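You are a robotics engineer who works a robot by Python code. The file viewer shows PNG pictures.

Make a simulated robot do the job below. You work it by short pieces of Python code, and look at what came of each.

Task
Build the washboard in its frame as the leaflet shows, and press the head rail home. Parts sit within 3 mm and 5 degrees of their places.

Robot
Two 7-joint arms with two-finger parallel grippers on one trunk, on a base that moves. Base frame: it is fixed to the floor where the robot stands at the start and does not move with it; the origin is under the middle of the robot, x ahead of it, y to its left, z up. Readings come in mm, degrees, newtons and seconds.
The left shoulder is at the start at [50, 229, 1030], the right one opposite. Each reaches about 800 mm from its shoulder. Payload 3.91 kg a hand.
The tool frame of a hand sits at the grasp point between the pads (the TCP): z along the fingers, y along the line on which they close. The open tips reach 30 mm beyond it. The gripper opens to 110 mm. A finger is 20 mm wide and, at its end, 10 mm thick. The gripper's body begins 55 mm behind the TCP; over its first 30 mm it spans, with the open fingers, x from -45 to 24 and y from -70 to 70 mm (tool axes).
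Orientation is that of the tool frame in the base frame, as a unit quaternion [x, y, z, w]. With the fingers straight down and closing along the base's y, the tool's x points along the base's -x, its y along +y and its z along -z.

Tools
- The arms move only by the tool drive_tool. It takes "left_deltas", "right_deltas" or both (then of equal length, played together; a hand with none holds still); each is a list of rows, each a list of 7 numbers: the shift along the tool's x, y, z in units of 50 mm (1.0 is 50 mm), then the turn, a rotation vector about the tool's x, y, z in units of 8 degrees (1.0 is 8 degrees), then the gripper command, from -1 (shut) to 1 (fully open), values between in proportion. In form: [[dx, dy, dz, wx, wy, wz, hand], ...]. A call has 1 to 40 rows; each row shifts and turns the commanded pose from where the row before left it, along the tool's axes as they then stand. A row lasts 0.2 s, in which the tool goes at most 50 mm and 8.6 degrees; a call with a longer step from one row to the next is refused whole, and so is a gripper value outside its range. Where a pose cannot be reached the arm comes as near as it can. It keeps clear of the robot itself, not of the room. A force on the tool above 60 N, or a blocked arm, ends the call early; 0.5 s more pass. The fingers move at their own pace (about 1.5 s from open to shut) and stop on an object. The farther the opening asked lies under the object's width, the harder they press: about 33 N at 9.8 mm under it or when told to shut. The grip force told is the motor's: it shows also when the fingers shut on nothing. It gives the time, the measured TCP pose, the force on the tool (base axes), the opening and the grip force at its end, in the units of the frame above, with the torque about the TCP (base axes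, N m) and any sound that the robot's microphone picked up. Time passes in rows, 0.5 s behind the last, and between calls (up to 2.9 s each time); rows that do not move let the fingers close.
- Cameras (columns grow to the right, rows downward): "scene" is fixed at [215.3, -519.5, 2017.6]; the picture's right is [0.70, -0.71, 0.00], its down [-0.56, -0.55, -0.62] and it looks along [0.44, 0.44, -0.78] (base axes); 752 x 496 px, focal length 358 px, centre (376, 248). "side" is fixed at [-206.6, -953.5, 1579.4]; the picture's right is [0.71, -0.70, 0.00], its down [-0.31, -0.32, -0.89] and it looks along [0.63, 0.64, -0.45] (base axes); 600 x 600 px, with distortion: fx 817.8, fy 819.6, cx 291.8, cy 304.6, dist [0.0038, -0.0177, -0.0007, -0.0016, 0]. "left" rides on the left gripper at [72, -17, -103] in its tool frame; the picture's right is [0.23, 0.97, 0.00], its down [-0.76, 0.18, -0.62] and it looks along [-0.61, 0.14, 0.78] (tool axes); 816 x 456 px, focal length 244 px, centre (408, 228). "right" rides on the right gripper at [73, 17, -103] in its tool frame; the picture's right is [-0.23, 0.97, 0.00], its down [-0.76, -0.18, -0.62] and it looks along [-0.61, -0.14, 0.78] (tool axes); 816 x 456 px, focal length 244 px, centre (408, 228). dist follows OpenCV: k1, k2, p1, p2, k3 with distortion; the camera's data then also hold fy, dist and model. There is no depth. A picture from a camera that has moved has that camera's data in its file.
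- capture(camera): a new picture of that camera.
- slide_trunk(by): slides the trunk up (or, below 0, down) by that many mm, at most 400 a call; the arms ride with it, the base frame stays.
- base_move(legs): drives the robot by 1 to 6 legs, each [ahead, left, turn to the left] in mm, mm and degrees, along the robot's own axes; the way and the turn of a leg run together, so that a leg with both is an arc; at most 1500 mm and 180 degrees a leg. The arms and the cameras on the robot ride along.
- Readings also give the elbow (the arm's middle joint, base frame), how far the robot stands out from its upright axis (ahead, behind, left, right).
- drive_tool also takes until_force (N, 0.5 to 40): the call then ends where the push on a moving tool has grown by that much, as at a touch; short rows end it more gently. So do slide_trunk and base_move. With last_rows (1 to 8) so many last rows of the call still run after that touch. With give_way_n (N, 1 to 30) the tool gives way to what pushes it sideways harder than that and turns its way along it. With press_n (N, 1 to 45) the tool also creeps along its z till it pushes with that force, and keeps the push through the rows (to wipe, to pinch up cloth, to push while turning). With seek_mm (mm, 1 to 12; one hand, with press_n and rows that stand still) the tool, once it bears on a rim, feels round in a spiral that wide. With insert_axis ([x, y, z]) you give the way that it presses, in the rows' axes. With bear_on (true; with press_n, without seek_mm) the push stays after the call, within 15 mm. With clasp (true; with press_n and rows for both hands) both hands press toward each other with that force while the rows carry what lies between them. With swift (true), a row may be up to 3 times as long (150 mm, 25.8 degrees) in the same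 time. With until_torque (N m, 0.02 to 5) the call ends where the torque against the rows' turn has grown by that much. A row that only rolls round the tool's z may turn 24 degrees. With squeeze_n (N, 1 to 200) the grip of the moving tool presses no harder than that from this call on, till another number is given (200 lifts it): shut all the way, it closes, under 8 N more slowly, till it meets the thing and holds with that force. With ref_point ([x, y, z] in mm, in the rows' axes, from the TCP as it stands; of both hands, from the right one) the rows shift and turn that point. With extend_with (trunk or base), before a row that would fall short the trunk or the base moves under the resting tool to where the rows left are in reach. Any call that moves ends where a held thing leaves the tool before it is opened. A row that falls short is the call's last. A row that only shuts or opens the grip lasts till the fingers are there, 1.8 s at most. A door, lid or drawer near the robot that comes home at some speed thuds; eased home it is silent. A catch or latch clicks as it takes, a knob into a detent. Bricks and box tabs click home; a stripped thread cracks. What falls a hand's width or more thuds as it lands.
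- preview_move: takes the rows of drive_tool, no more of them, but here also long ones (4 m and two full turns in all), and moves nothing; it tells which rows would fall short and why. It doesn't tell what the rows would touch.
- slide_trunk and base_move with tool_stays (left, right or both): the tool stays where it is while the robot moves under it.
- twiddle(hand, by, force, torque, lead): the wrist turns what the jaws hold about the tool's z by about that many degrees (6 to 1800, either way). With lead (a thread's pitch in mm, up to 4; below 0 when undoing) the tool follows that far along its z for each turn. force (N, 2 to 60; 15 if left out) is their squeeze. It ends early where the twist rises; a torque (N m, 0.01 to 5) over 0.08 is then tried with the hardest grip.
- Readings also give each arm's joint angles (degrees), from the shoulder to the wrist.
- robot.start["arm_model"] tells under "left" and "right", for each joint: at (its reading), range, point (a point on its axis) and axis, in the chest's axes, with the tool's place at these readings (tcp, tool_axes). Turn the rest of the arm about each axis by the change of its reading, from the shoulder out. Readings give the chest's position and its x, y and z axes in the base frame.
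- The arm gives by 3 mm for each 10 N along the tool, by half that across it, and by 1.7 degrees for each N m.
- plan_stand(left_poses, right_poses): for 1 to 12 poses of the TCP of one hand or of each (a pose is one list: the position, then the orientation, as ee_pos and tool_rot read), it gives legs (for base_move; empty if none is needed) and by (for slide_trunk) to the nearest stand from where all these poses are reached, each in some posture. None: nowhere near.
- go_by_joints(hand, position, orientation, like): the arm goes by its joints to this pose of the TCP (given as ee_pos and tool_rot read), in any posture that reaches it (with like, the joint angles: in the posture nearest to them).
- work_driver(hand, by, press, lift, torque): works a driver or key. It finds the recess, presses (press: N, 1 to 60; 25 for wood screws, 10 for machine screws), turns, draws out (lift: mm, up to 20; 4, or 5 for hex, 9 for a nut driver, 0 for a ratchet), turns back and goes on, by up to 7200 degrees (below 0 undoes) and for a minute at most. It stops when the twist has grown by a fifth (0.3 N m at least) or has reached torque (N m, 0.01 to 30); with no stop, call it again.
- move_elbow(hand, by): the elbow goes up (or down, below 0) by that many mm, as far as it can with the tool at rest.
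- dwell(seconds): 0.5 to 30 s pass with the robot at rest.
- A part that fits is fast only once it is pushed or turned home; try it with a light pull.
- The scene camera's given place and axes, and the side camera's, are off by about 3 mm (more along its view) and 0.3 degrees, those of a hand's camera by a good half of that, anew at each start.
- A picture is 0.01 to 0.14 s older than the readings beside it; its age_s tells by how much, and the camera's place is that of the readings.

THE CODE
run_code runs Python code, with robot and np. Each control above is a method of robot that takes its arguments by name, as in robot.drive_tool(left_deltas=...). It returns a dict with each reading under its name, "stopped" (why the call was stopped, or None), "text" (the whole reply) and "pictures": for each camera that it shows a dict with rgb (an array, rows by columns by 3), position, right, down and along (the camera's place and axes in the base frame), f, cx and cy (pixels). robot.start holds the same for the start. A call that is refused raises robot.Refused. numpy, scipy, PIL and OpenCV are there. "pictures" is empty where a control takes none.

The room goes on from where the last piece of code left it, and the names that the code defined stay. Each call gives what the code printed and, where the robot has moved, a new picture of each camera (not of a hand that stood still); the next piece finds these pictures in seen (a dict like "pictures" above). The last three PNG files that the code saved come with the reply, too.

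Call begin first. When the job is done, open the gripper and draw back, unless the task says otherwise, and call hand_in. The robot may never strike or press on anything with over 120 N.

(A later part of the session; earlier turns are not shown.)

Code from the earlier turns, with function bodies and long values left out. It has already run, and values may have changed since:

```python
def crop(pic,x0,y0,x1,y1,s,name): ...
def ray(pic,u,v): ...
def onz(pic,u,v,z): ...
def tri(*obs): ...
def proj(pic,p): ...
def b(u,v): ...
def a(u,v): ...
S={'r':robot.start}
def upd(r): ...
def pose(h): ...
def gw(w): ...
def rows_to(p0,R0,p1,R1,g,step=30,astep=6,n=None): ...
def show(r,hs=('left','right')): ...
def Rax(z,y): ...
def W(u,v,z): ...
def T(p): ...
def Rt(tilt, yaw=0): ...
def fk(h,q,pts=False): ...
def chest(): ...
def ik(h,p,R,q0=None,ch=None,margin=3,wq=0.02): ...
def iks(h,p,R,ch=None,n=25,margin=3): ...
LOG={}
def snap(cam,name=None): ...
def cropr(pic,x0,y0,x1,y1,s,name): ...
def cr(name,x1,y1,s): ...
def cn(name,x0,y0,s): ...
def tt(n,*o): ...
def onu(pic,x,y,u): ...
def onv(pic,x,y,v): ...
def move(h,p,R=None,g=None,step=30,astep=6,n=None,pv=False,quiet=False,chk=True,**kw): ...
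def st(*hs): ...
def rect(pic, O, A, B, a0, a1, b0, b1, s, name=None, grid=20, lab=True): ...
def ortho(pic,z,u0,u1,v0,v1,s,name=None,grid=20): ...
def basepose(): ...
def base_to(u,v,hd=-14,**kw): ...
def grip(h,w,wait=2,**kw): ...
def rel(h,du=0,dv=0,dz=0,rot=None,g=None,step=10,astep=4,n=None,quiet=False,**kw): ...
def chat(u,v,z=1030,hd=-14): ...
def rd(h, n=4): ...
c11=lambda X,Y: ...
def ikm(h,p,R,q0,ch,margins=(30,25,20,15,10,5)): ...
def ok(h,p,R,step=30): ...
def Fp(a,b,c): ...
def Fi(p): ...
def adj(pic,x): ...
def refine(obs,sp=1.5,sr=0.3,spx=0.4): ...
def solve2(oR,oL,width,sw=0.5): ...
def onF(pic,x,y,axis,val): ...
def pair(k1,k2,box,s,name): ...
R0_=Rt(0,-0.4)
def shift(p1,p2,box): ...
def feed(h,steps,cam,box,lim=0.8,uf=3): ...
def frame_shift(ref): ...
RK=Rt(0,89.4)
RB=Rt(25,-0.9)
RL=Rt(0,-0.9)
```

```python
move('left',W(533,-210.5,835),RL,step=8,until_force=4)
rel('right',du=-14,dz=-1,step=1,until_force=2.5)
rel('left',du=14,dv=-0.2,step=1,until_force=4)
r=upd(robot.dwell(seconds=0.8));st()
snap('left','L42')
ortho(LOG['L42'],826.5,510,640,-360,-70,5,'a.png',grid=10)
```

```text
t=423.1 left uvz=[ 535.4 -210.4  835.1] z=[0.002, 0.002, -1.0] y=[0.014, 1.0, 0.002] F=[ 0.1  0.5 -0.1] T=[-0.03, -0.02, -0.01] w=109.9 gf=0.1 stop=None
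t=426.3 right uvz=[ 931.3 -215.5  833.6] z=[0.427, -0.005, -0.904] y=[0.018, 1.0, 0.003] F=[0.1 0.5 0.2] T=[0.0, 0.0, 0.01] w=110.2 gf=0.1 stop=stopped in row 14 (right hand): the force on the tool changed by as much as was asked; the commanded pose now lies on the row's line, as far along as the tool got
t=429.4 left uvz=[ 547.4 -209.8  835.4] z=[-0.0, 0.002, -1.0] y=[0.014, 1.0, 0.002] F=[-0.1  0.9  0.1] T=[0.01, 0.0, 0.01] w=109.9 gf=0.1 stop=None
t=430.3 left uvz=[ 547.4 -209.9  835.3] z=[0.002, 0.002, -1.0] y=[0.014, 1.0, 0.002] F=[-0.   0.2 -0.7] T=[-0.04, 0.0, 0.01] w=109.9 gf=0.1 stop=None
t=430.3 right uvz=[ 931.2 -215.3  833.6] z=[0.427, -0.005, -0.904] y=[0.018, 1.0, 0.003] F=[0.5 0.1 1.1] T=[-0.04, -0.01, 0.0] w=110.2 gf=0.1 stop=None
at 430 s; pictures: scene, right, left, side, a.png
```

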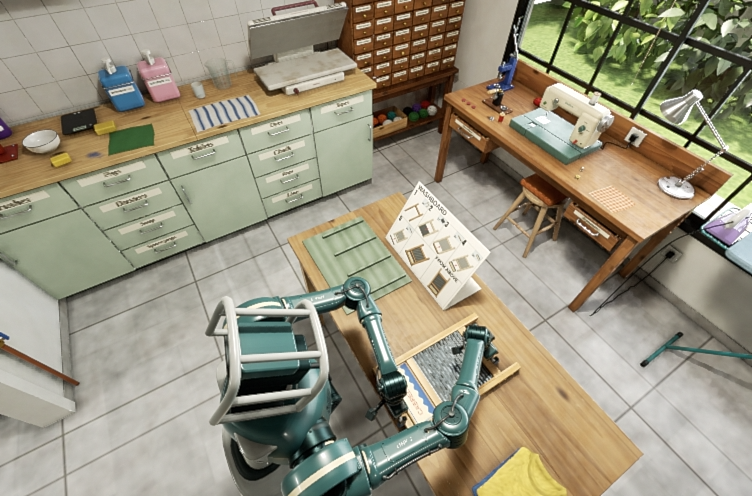

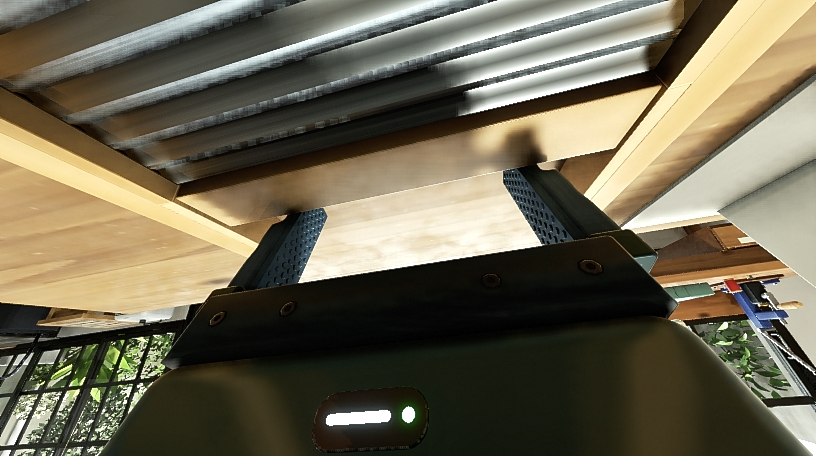

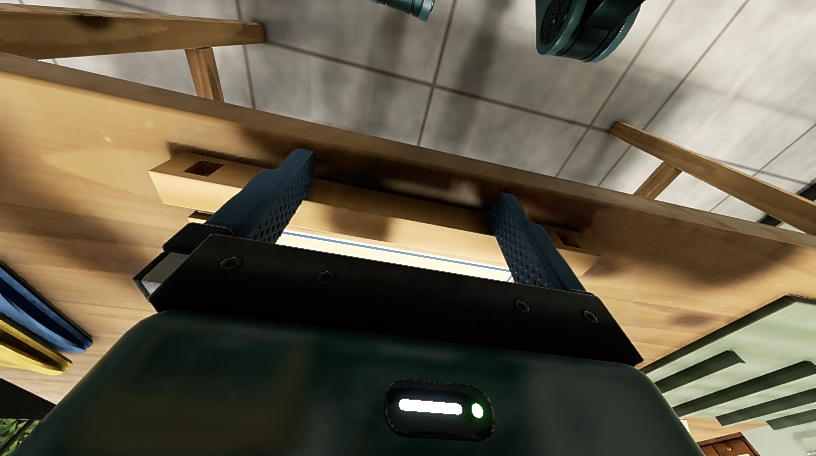

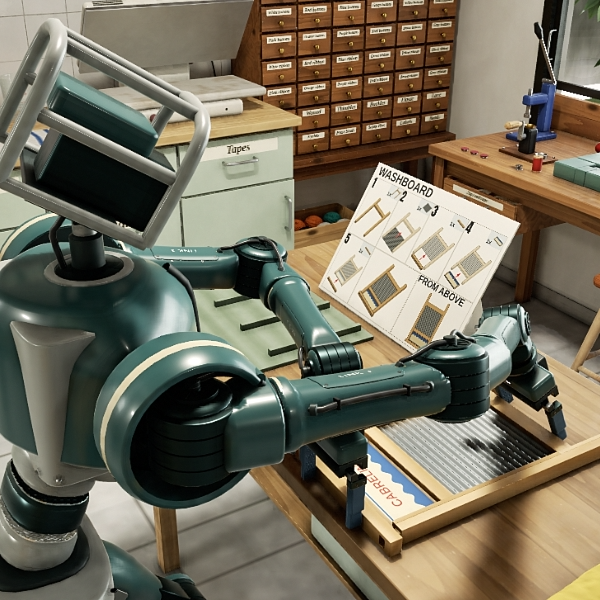

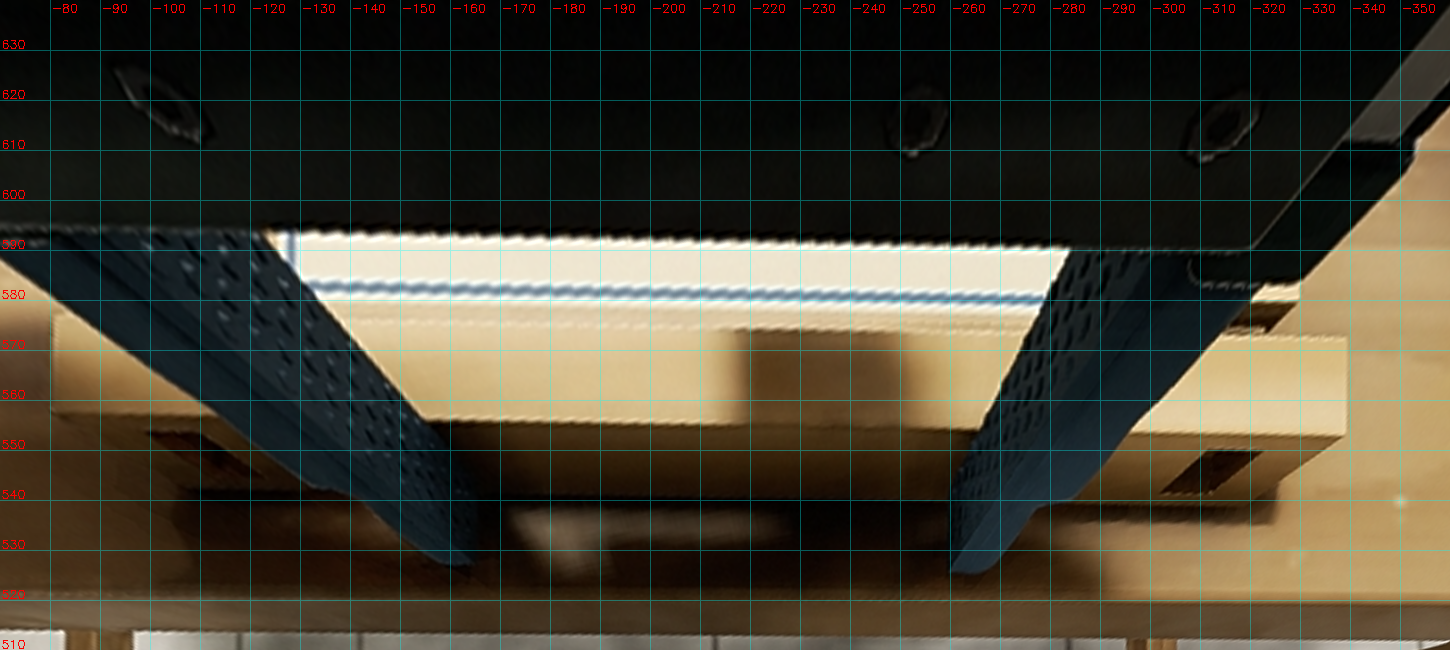

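```python
def press_steps(n,d=1.5,fmax=25):
    for i in range(n):
        r1_=rel('left',du=d,dv=-d*0.016,step=1,quiet=True)
        r=upd(robot.dwell(seconds=0.6))
        FL=T(r['left_force']);FRr=T(r['right_force'])
        snd=[l for x in(r1_,r) for l in x['text'].split('\n') if any(k in l.lower() for k in('sound','click','thud','heard','crack'))]
        print('L',T(pose('left')[0]),FL,np.round(T(r['left_wrist_torque']),2).tolist(),' R',T(pose('right')[0]),FRr,np.round(T(r['right_wrist_torque']),2).tolist(),snd,r1_['stopped'])
        if -FL[0]>fmax or r1_['stopped']:break
press_steps(12)
snap('left','L43')
ortho(LOG['L43'],826.5,520,620,-360,-70,5,'a.png',grid=10)
crop(snap('side'),350,490,450,570,10,'b.png')
```

```text
L [ 549.8 -209.2  836.2] [-0.5 -0.2 -0.1] [0.02, 0.01, 0.01]  R [ 931.2 -215.3  833.7] [ 0.  -0.5  1.5] [-0.01, -0.0, 0.04] [] None
L [ 551.5 -209.   834.6] [-0.2 -0.3  0.9] [0.03, 0.01, 0.01]  R [ 931.2 -215.3  833.7] [0.6 1.  0.3] [-0.04, -0.01, 0.02] [] None
L [ 551.7 -210.2  834.8] [-0.2 -1.   0.3] [0.0, 0.02, 0.01]  R [ 931.2 -215.3  833.7] [-0.2 -0.4  0.1] [-0.02, 0.01, 0.0] [] None
L [ 553.2 -210.4  836.4] [-0.6  0.7  0.1] [0.02, 0.0, 0.0]  R [ 931.2 -215.3  833.7] [0.7 0.4 1. ] [0.01, 0.0, 0.01] [] None
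L [ 553.5 -210.9  836.7] [-3.5  0.9  1.7] [0.04, 0.06, 0.0]  R [ 931.1 -215.2  834.1] [ 1.  -0.3  0.4] [-0.03, 0.01, 0.05] ['heard: snap'] None
L [ 554.  -209.7  835.2] [-6.6  0.4  2.5] [0.03, 0.06, 0.03]  R [ 930.9 -216.1  834.6] [2.2 0.4 1.2] [-0.07, -0.05, 0.05] [] None
L [ 555.6 -211.1  836.4] [-7.4  1.3 -0.3] [-0.0, 0.1, 0.08]  R [ 931.5 -216.2  834.9] [ 4.2 -0.8  1.2] [-0.05, -0.04, 0.11] [] None
L [ 556.6 -210.1  835.3] [-9.8  0.5  0.4] [-0.03, 0.13, 0.06]  R [ 931.4 -215.4  835.8] [7.2 0.1 1.9] [-0.05, -0.05, 0.08] [] None
L [ 558.2 -211.2  835.7] [-10.2   1.3   0.6] [0.03, 0.11, 0.04]  R [ 932.3 -216.7  836.2] [ 7.  -0.1  1.9] [-0.08, -0.06, 0.14] [] None
L [ 559.3 -210.3  836.7] [-15.5   1.7   2.8] [0.01, 0.12, 0.11]  R [ 932.9 -216.9  836.6] [ 8.9 -0.5  2.2] [0.01, -0.08, 0.1] [] None
L [ 557.9 -210.7  835.6] [-16.    0.2   2.4] [0.06, 0.13, 0.1]  R [ 933.6 -215.9  837.4] [10.7 -0.   2.6] [-0.08, -0.11, 0.13] [] None
L [ 559.9 -210.3  834.9] [-16.8   1.6   1. ] [-0.01, 0.16, 0.1]  R [ 934.  -216.   837.6] [11.8 -0.9  3.5] [-0.07, -0.15, 0.12] [] None
at 445 s; pictures: scene, right, left, side, a.png, b.png
```

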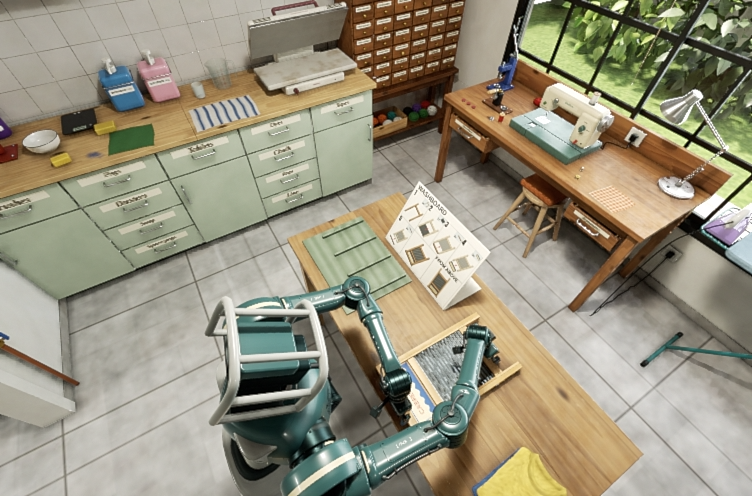

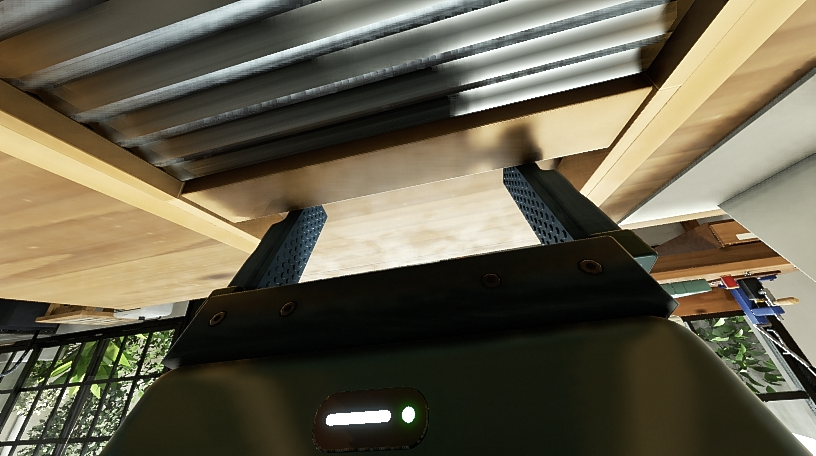

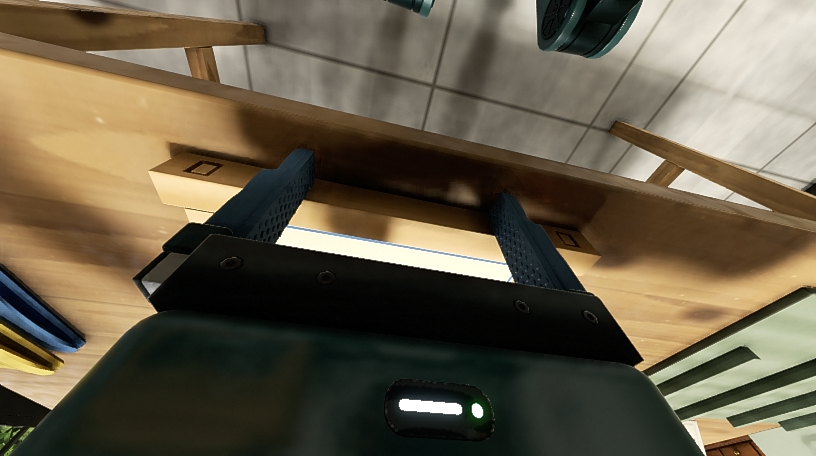

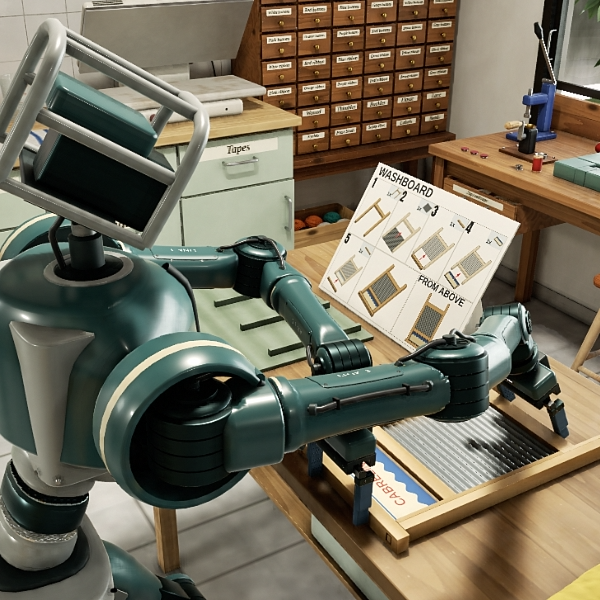

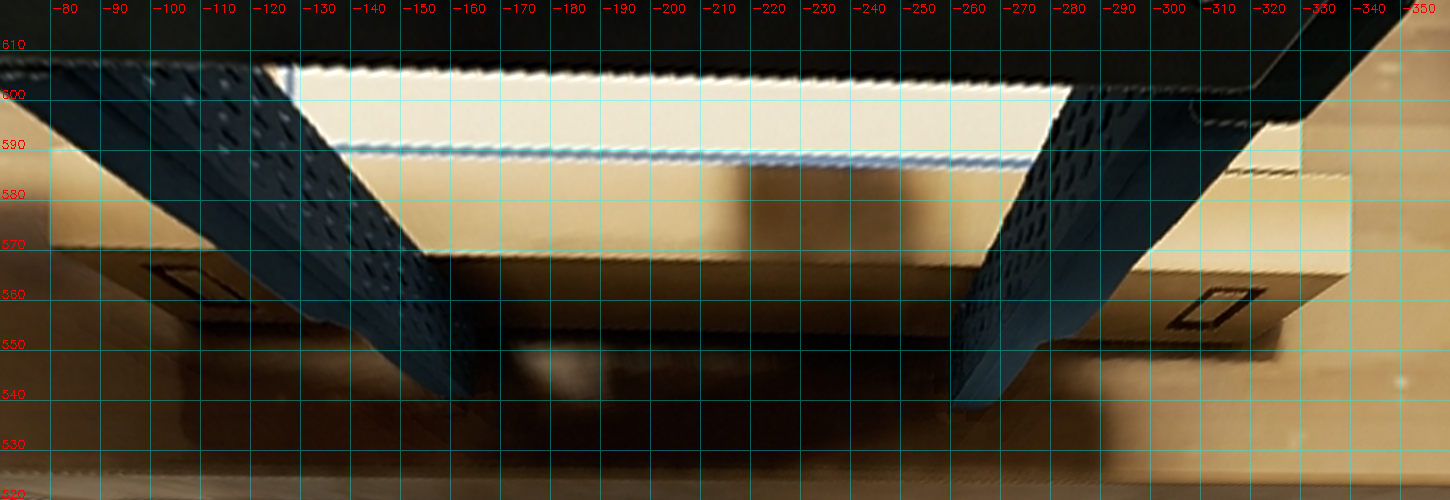

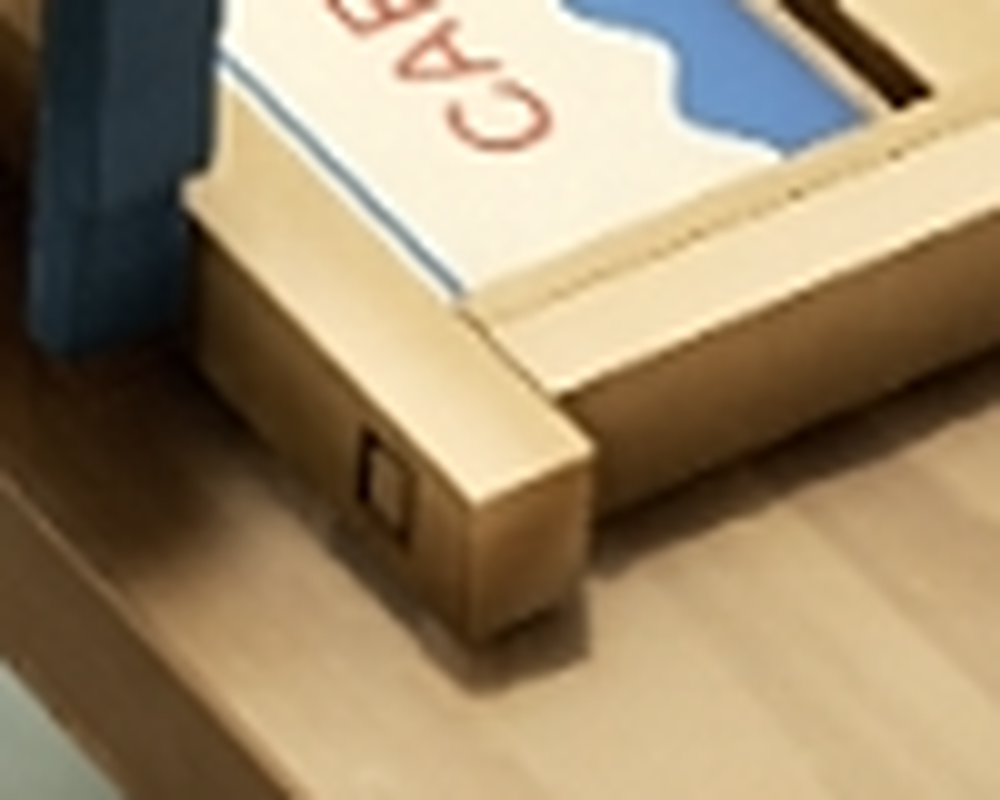

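```python
for i in range(4):
    r1_=rel('right',du=-1.5,dz=-0.5,step=1,quiet=True)
    print([l for l in r1_['text'].split('\n') if 'heard' in l])
    press_steps(1)
    if -T(S['r']['left_force'])[0]>27:break
snap('left','L44')
ortho(LOG['L44'],826.5,520,620,-360,-70,5,'a.png',grid=10)
# ease off both hands together
pl,Rl=pose('left');pr,Rr=pose('right')
r=upd(robot.drive_tool(left_deltas=rows_to(pl,Rl,pl+W(-18,0,0),Rl,1,n=10),right_deltas=rows_to(pr,Rr,pr+W(14,0,3),Rr,1,n=10)))
st()
```

```text
[]
L [ 560.  -210.3  834.9] [-20.   -0.1   0.7] [0.04, 0.22, 0.18]  R [ 933.9 -216.   837.7] [17.   0.5  2.6] [-0.06, -0.21, 0.13] [] None
[]
L [ 560.1 -210.2  834.9] [-22.1   3.    4. ] [0.01, 0.23, 0.19]  R [ 933.8 -216.   837.7] [18.4  0.6  4.8] [-0.04, -0.21, 0.15] [] None
[]
L [ 560.2 -210.3  835. ] [-28.    4.1   3.4] [0.05, 0.24, 0.27]  R [ 933.7 -216.1  837.9] [22.4  0.4  3.2] [-0.03, -0.33, 0.19] [] None
t=452.6 left uvz=[ 554.4 -208.7  834.2] z=[0.002, 0.002, -1.0] y=[0.014, 1.0, 0.002] F=[0.8 0.1 0.3] T=[0.0, 0.0, -0.01] w=109.9 gf=0.0 stop=None
t=452.6 right uvz=[ 940.7 -215.6  834. ] z=[0.427, -0.005, -0.904] y=[0.02, 1.0, 0.004] F=[-0.2 -0.9 -0.5] T=[0.02, 0.04, 0.0] w=110.2 gf=0.0 stop=None
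at 453 s; pictures: scene, right, left, side, a.png
```

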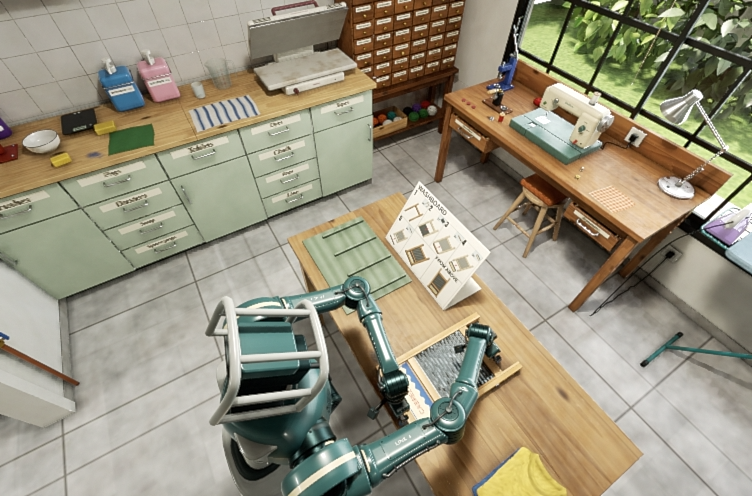

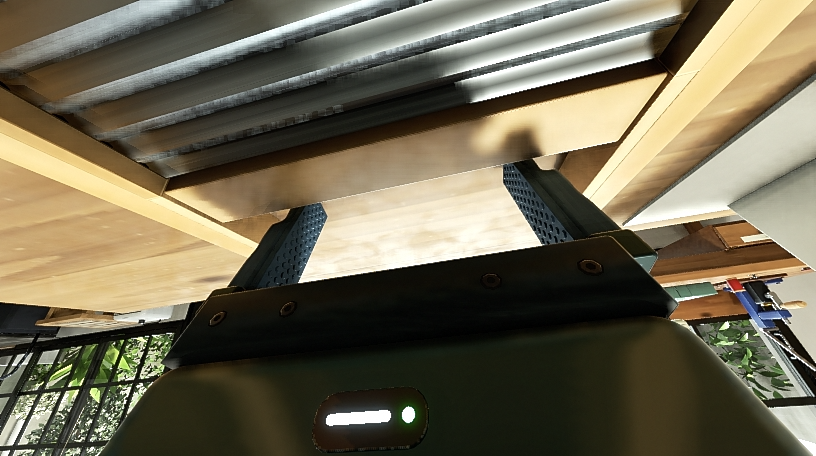

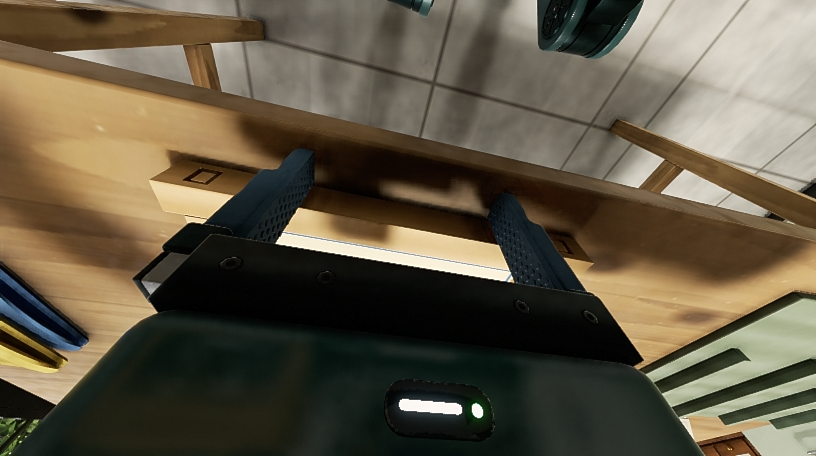

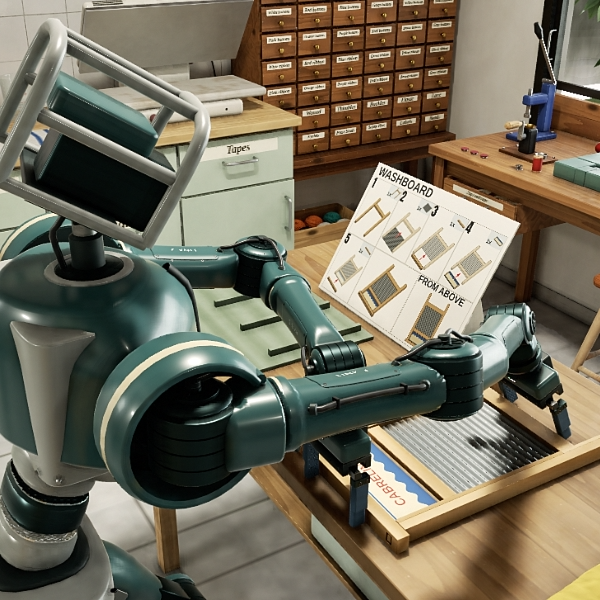

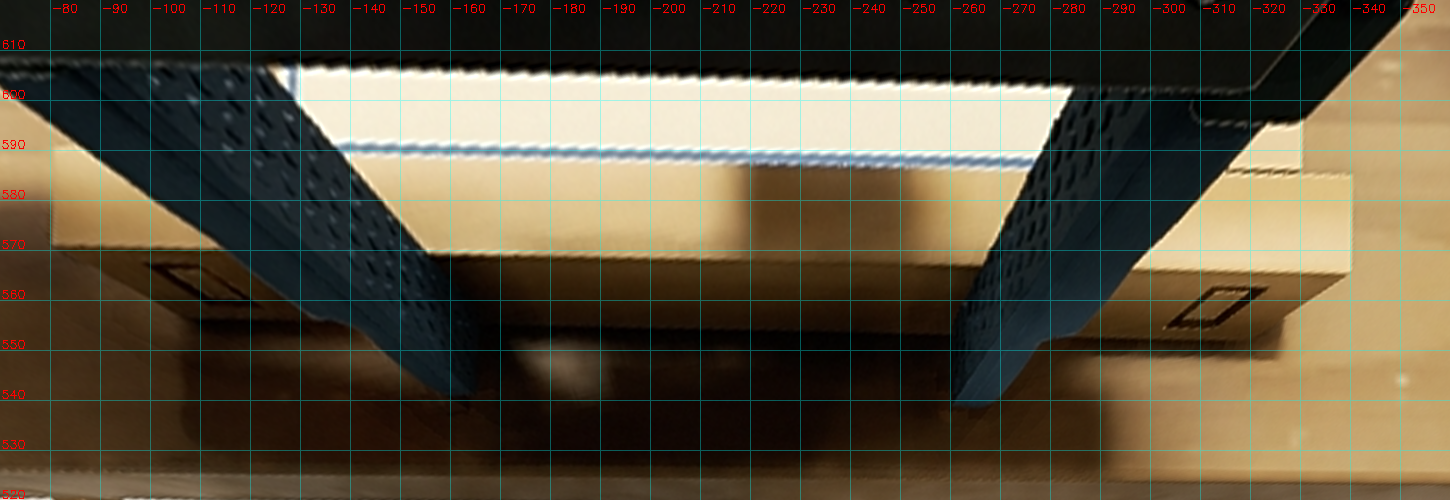

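```python
rel('right',du=3,dz=70,step=12,quiet=True)
rel('left',du=-5,dz=70,step=12,quiet=True)
move('right',W(760,-420,1000),Rt(15,-10))
move('left',W(578.5,-210,890),Rt(0,89.1),g=gw(40))
snap('left','L45')
ortho(LOG['L45'],826.5,540,720,-310,-110,5,'a.png',grid=10)
```

```text
t=458.3 right uvz=[ 760.6 -419.5 1001.6] z=[0.256, -0.046, -0.966] y=[0.165, 0.986, -0.003] F=[-0.3  0.3 -0.3] T=[0.02, 0.01, 0.0] w=110.2 gf=0.0 stop=None
t=461.7 left uvz=[ 579.6 -208.1  888.4] z=[0.002, 0.003, -1.0] y=[-1.0, 0.017, -0.002] F=[-0.6  0.2  0.1] T=[-0.01, 0.01, -0.02] w=39.8 gf=0.2 stop=None
at 462 s; pictures: scene, right, left, side, a.png
```

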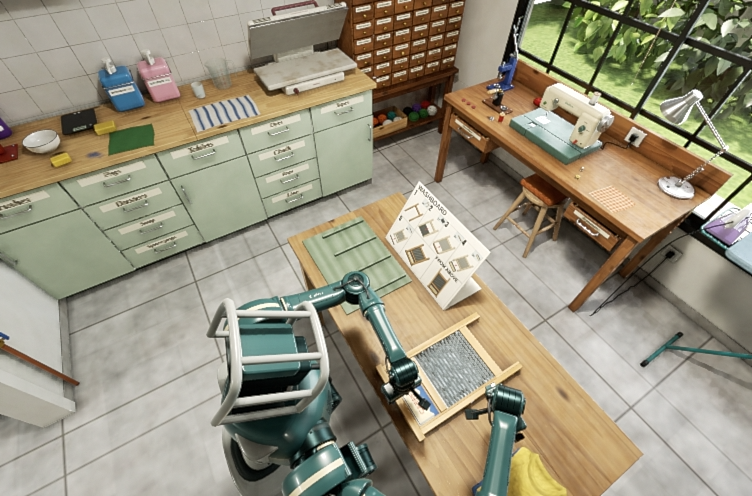

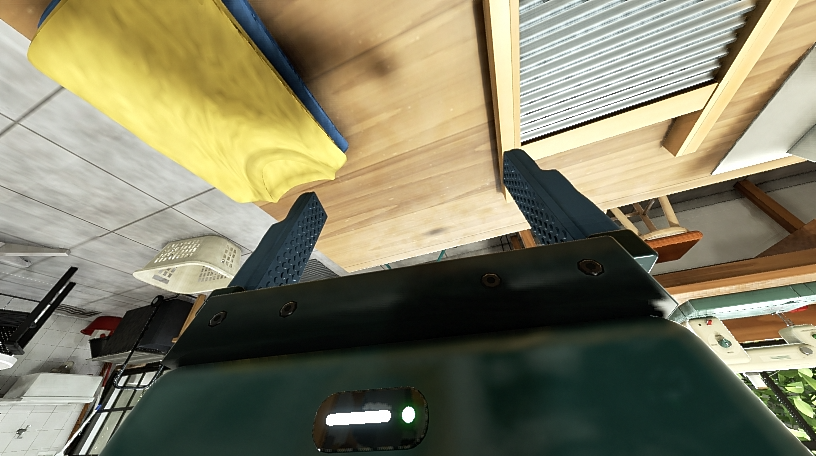

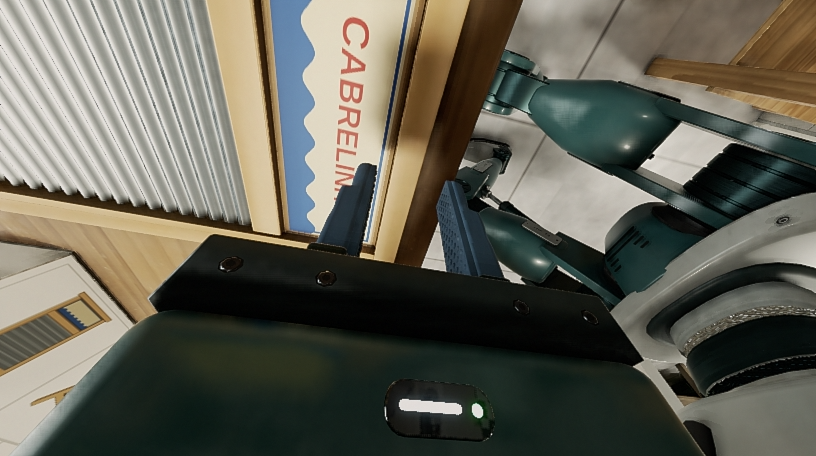

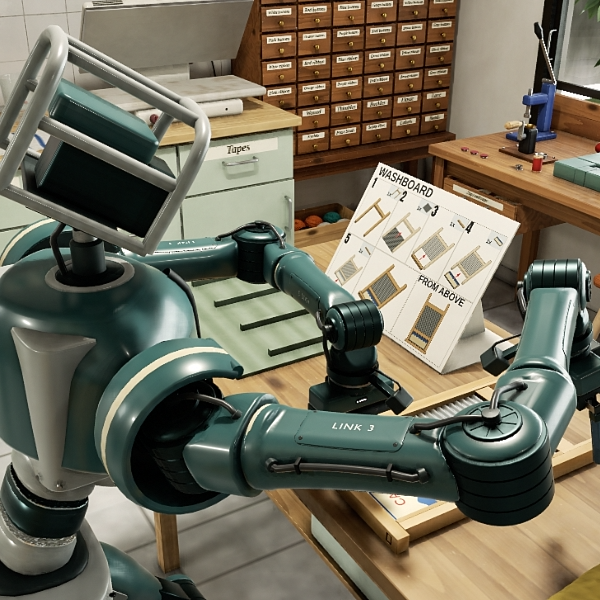

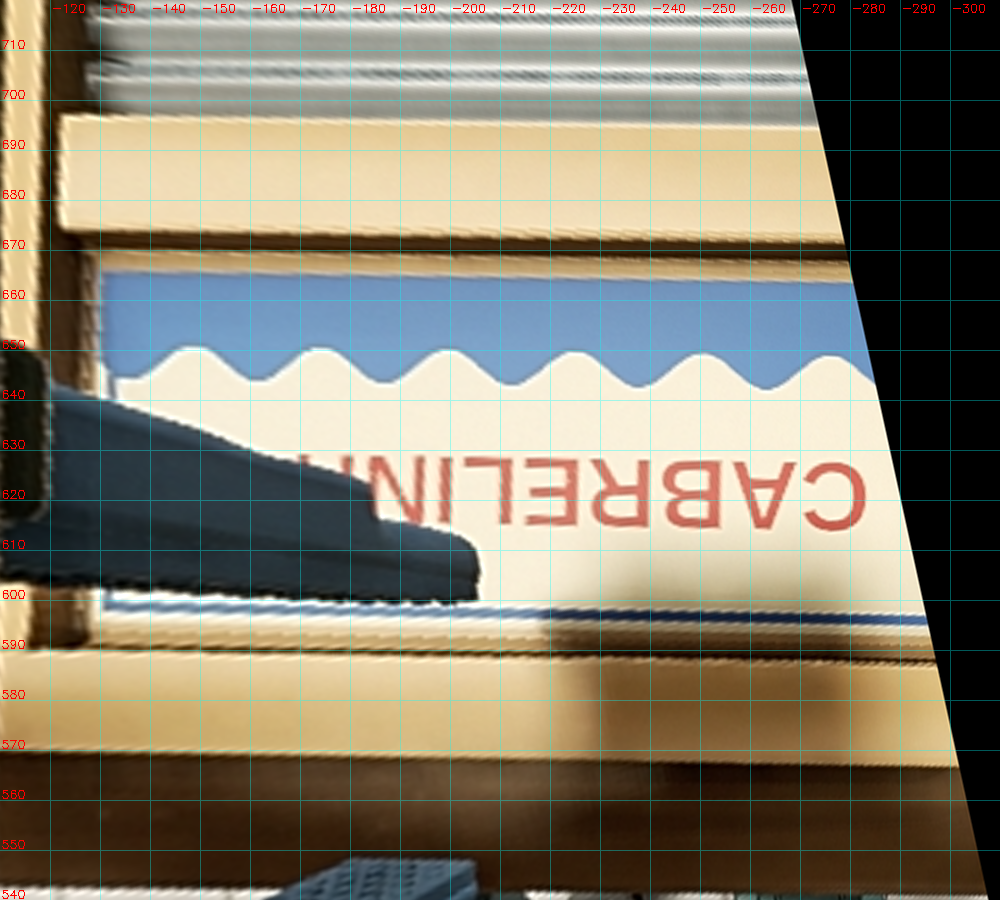

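```python
move('left',W(578.5,-210,849.5),Rt(0,89.1),step=6,until_force=3)
grip('left',0)
ref=snap('right','R45')
rel('left',du=-7,dv=0.1,step=1,until_force=10)
r=upd(robot.dwell(seconds=0.6));st('left')
pic=snap('right','R46')
s_=shift(ref,pic,(660,120,700,165));print('far leg end shift px',s_)
print(T(onz(ref,677,157,824)),T(onz(ref,677+s_[0],157+s_[1],824)))
grip('left',40)
rel('left',dz=70,step=12)
```

```text
t=463.7 left uvz=[ 579.3 -211.2  848.8] z=[-0.005, -0.006, -1.0] y=[-1.0, 0.017, 0.005] F=[-0.  -0.4  1. ] T=[-0.05, 0.01, 0.04] w=39.8 gf=0.0 stop=None
t=464.9 left uvz=[ 578.1 -212.5  850.1] z=[-0.003, -0.008, -1.0] y=[-1.0, 0.017, 0.003] F=[2.9 0.1 0.6] T=[-0.02, -0.0, 0.03] w=19.1 gf=33.3 stop=None
t=466.8 left uvz=[ 571.6 -211.   848.5] z=[-0.003, -0.008, -1.0] y=[-1.0, 0.017, 0.003] F=[ 4.  -1.4  0.6] T=[-0.03, -0.1, -0.06] w=19.1 gf=33.2 stop=None
t=467.4 left uvz=[ 571.4 -210.9  848.5] z=[-0.003, -0.008, -1.0] y=[-1.0, 0.017, 0.003] F=[ 3.4 -0.7 -0.8] T=[-0.01, -0.08, -0.01] w=19.1 gf=32.7 stop=None
far leg end shift px (2.625, -4.125, 0.99)
[1007.3 -111.4  824. ] [1000.  -111.2  824. ]
t=468.6 left uvz=[ 571.1 -211.6  849.6] z=[-0.003, -0.008, -1.0] y=[-1.0, 0.017, 0.003] F=[ 0.1 -0.1  0.2] T=[0.01, 0.0, 0.04] w=40.1 gf=0.0 stop=None
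t=470.2 left uvz=[ 570.6 -210.4  919.6] z=[-0.003, -0.008, -1.0] y=[-1.0, 0.017, 0.003] F=[ 0.1 -0.3 -0.5] T=[0.03, 0.01, -0.03] w=40.1 gf=0.0 stop=None
at 470 s; pictures: scene, left, side
```

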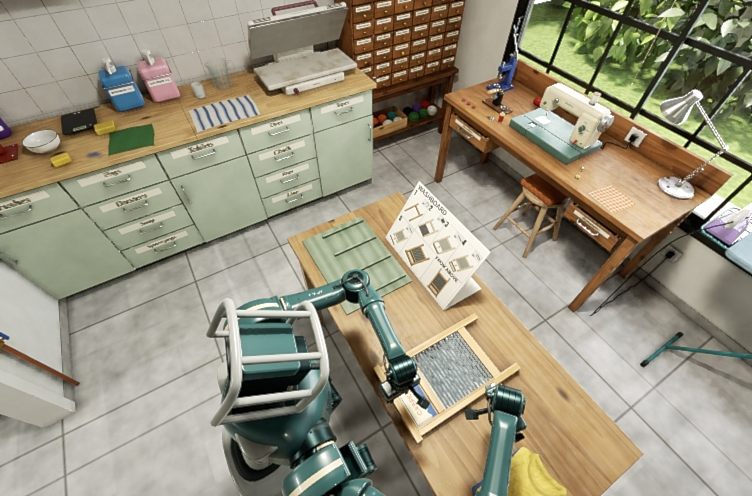

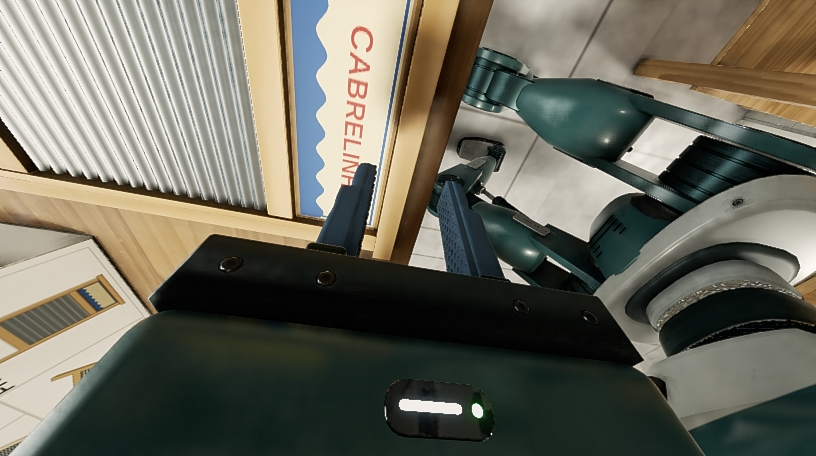

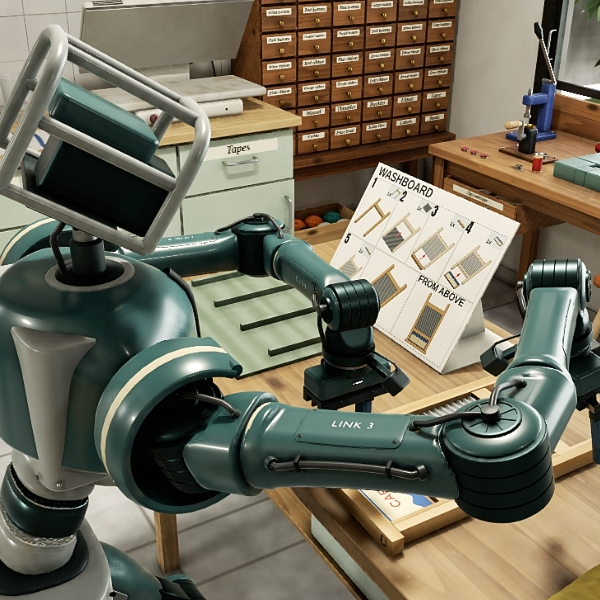

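```python
move('left',W(580,120,1020),Rt(0,45),g=1)
move('right',W(625,-212,900),Rt(0,-1))
snap('right','R47')
move('right',W(745,-212,900),Rt(0,-1))
snap('right','R48')
move('right',W(840,-212,900),Rt(12,-1))
snap('right','R49')
ortho(LOG['R47'],824,545,725,-360,-70,5,'a.png',grid=10)
ortho(LOG['R48'],822,655,800,-360,-70,5,'b.png',grid=10)
ortho(LOG['R49'],814,790,960,-360,-70,5,'c.png',grid=10)
```

```text
t=473.1 left uvz=[ 579.6  117.3 1022.1] z=[0.0, 0.0, -1.0] y=[-0.71, 0.704, 0.0] F=[ 0.8 -0.2  0.3] T=[0.03, -0.02, 0.0] w=109.7 gf=0.0 stop=None
t=475.3 right uvz=[ 626.3 -212.9  900.7] z=[0.002, 0.002, -1.0] y=[0.019, 1.0, 0.002] F=[-0.7 -0.6 -0.4] T=[0.02, -0.03, -0.04] w=110.2 gf=0.0 stop=None
t=476.5 right uvz=[ 742.7 -212.2  899.4] z=[-0.002, 0.004, -1.0] y=[0.017, 1.0, 0.004] F=[ 0.4 -0.   0.6] T=[-0.02, -0.01, -0.04] w=110.2 gf=0.1 stop=None
t=477.7 right uvz=[ 839.9 -211.6  900.4] z=[0.209, -0.008, -0.978] y=[0.014, 1.0, -0.005] F=[-0.1 -0.1 -0.1] T=[-0.01, -0.01, 0.02] w=110.2 gf=0.1 stop=None
at 478 s; pictures: scene, right, left, side, a.png, b.png, c.png
```

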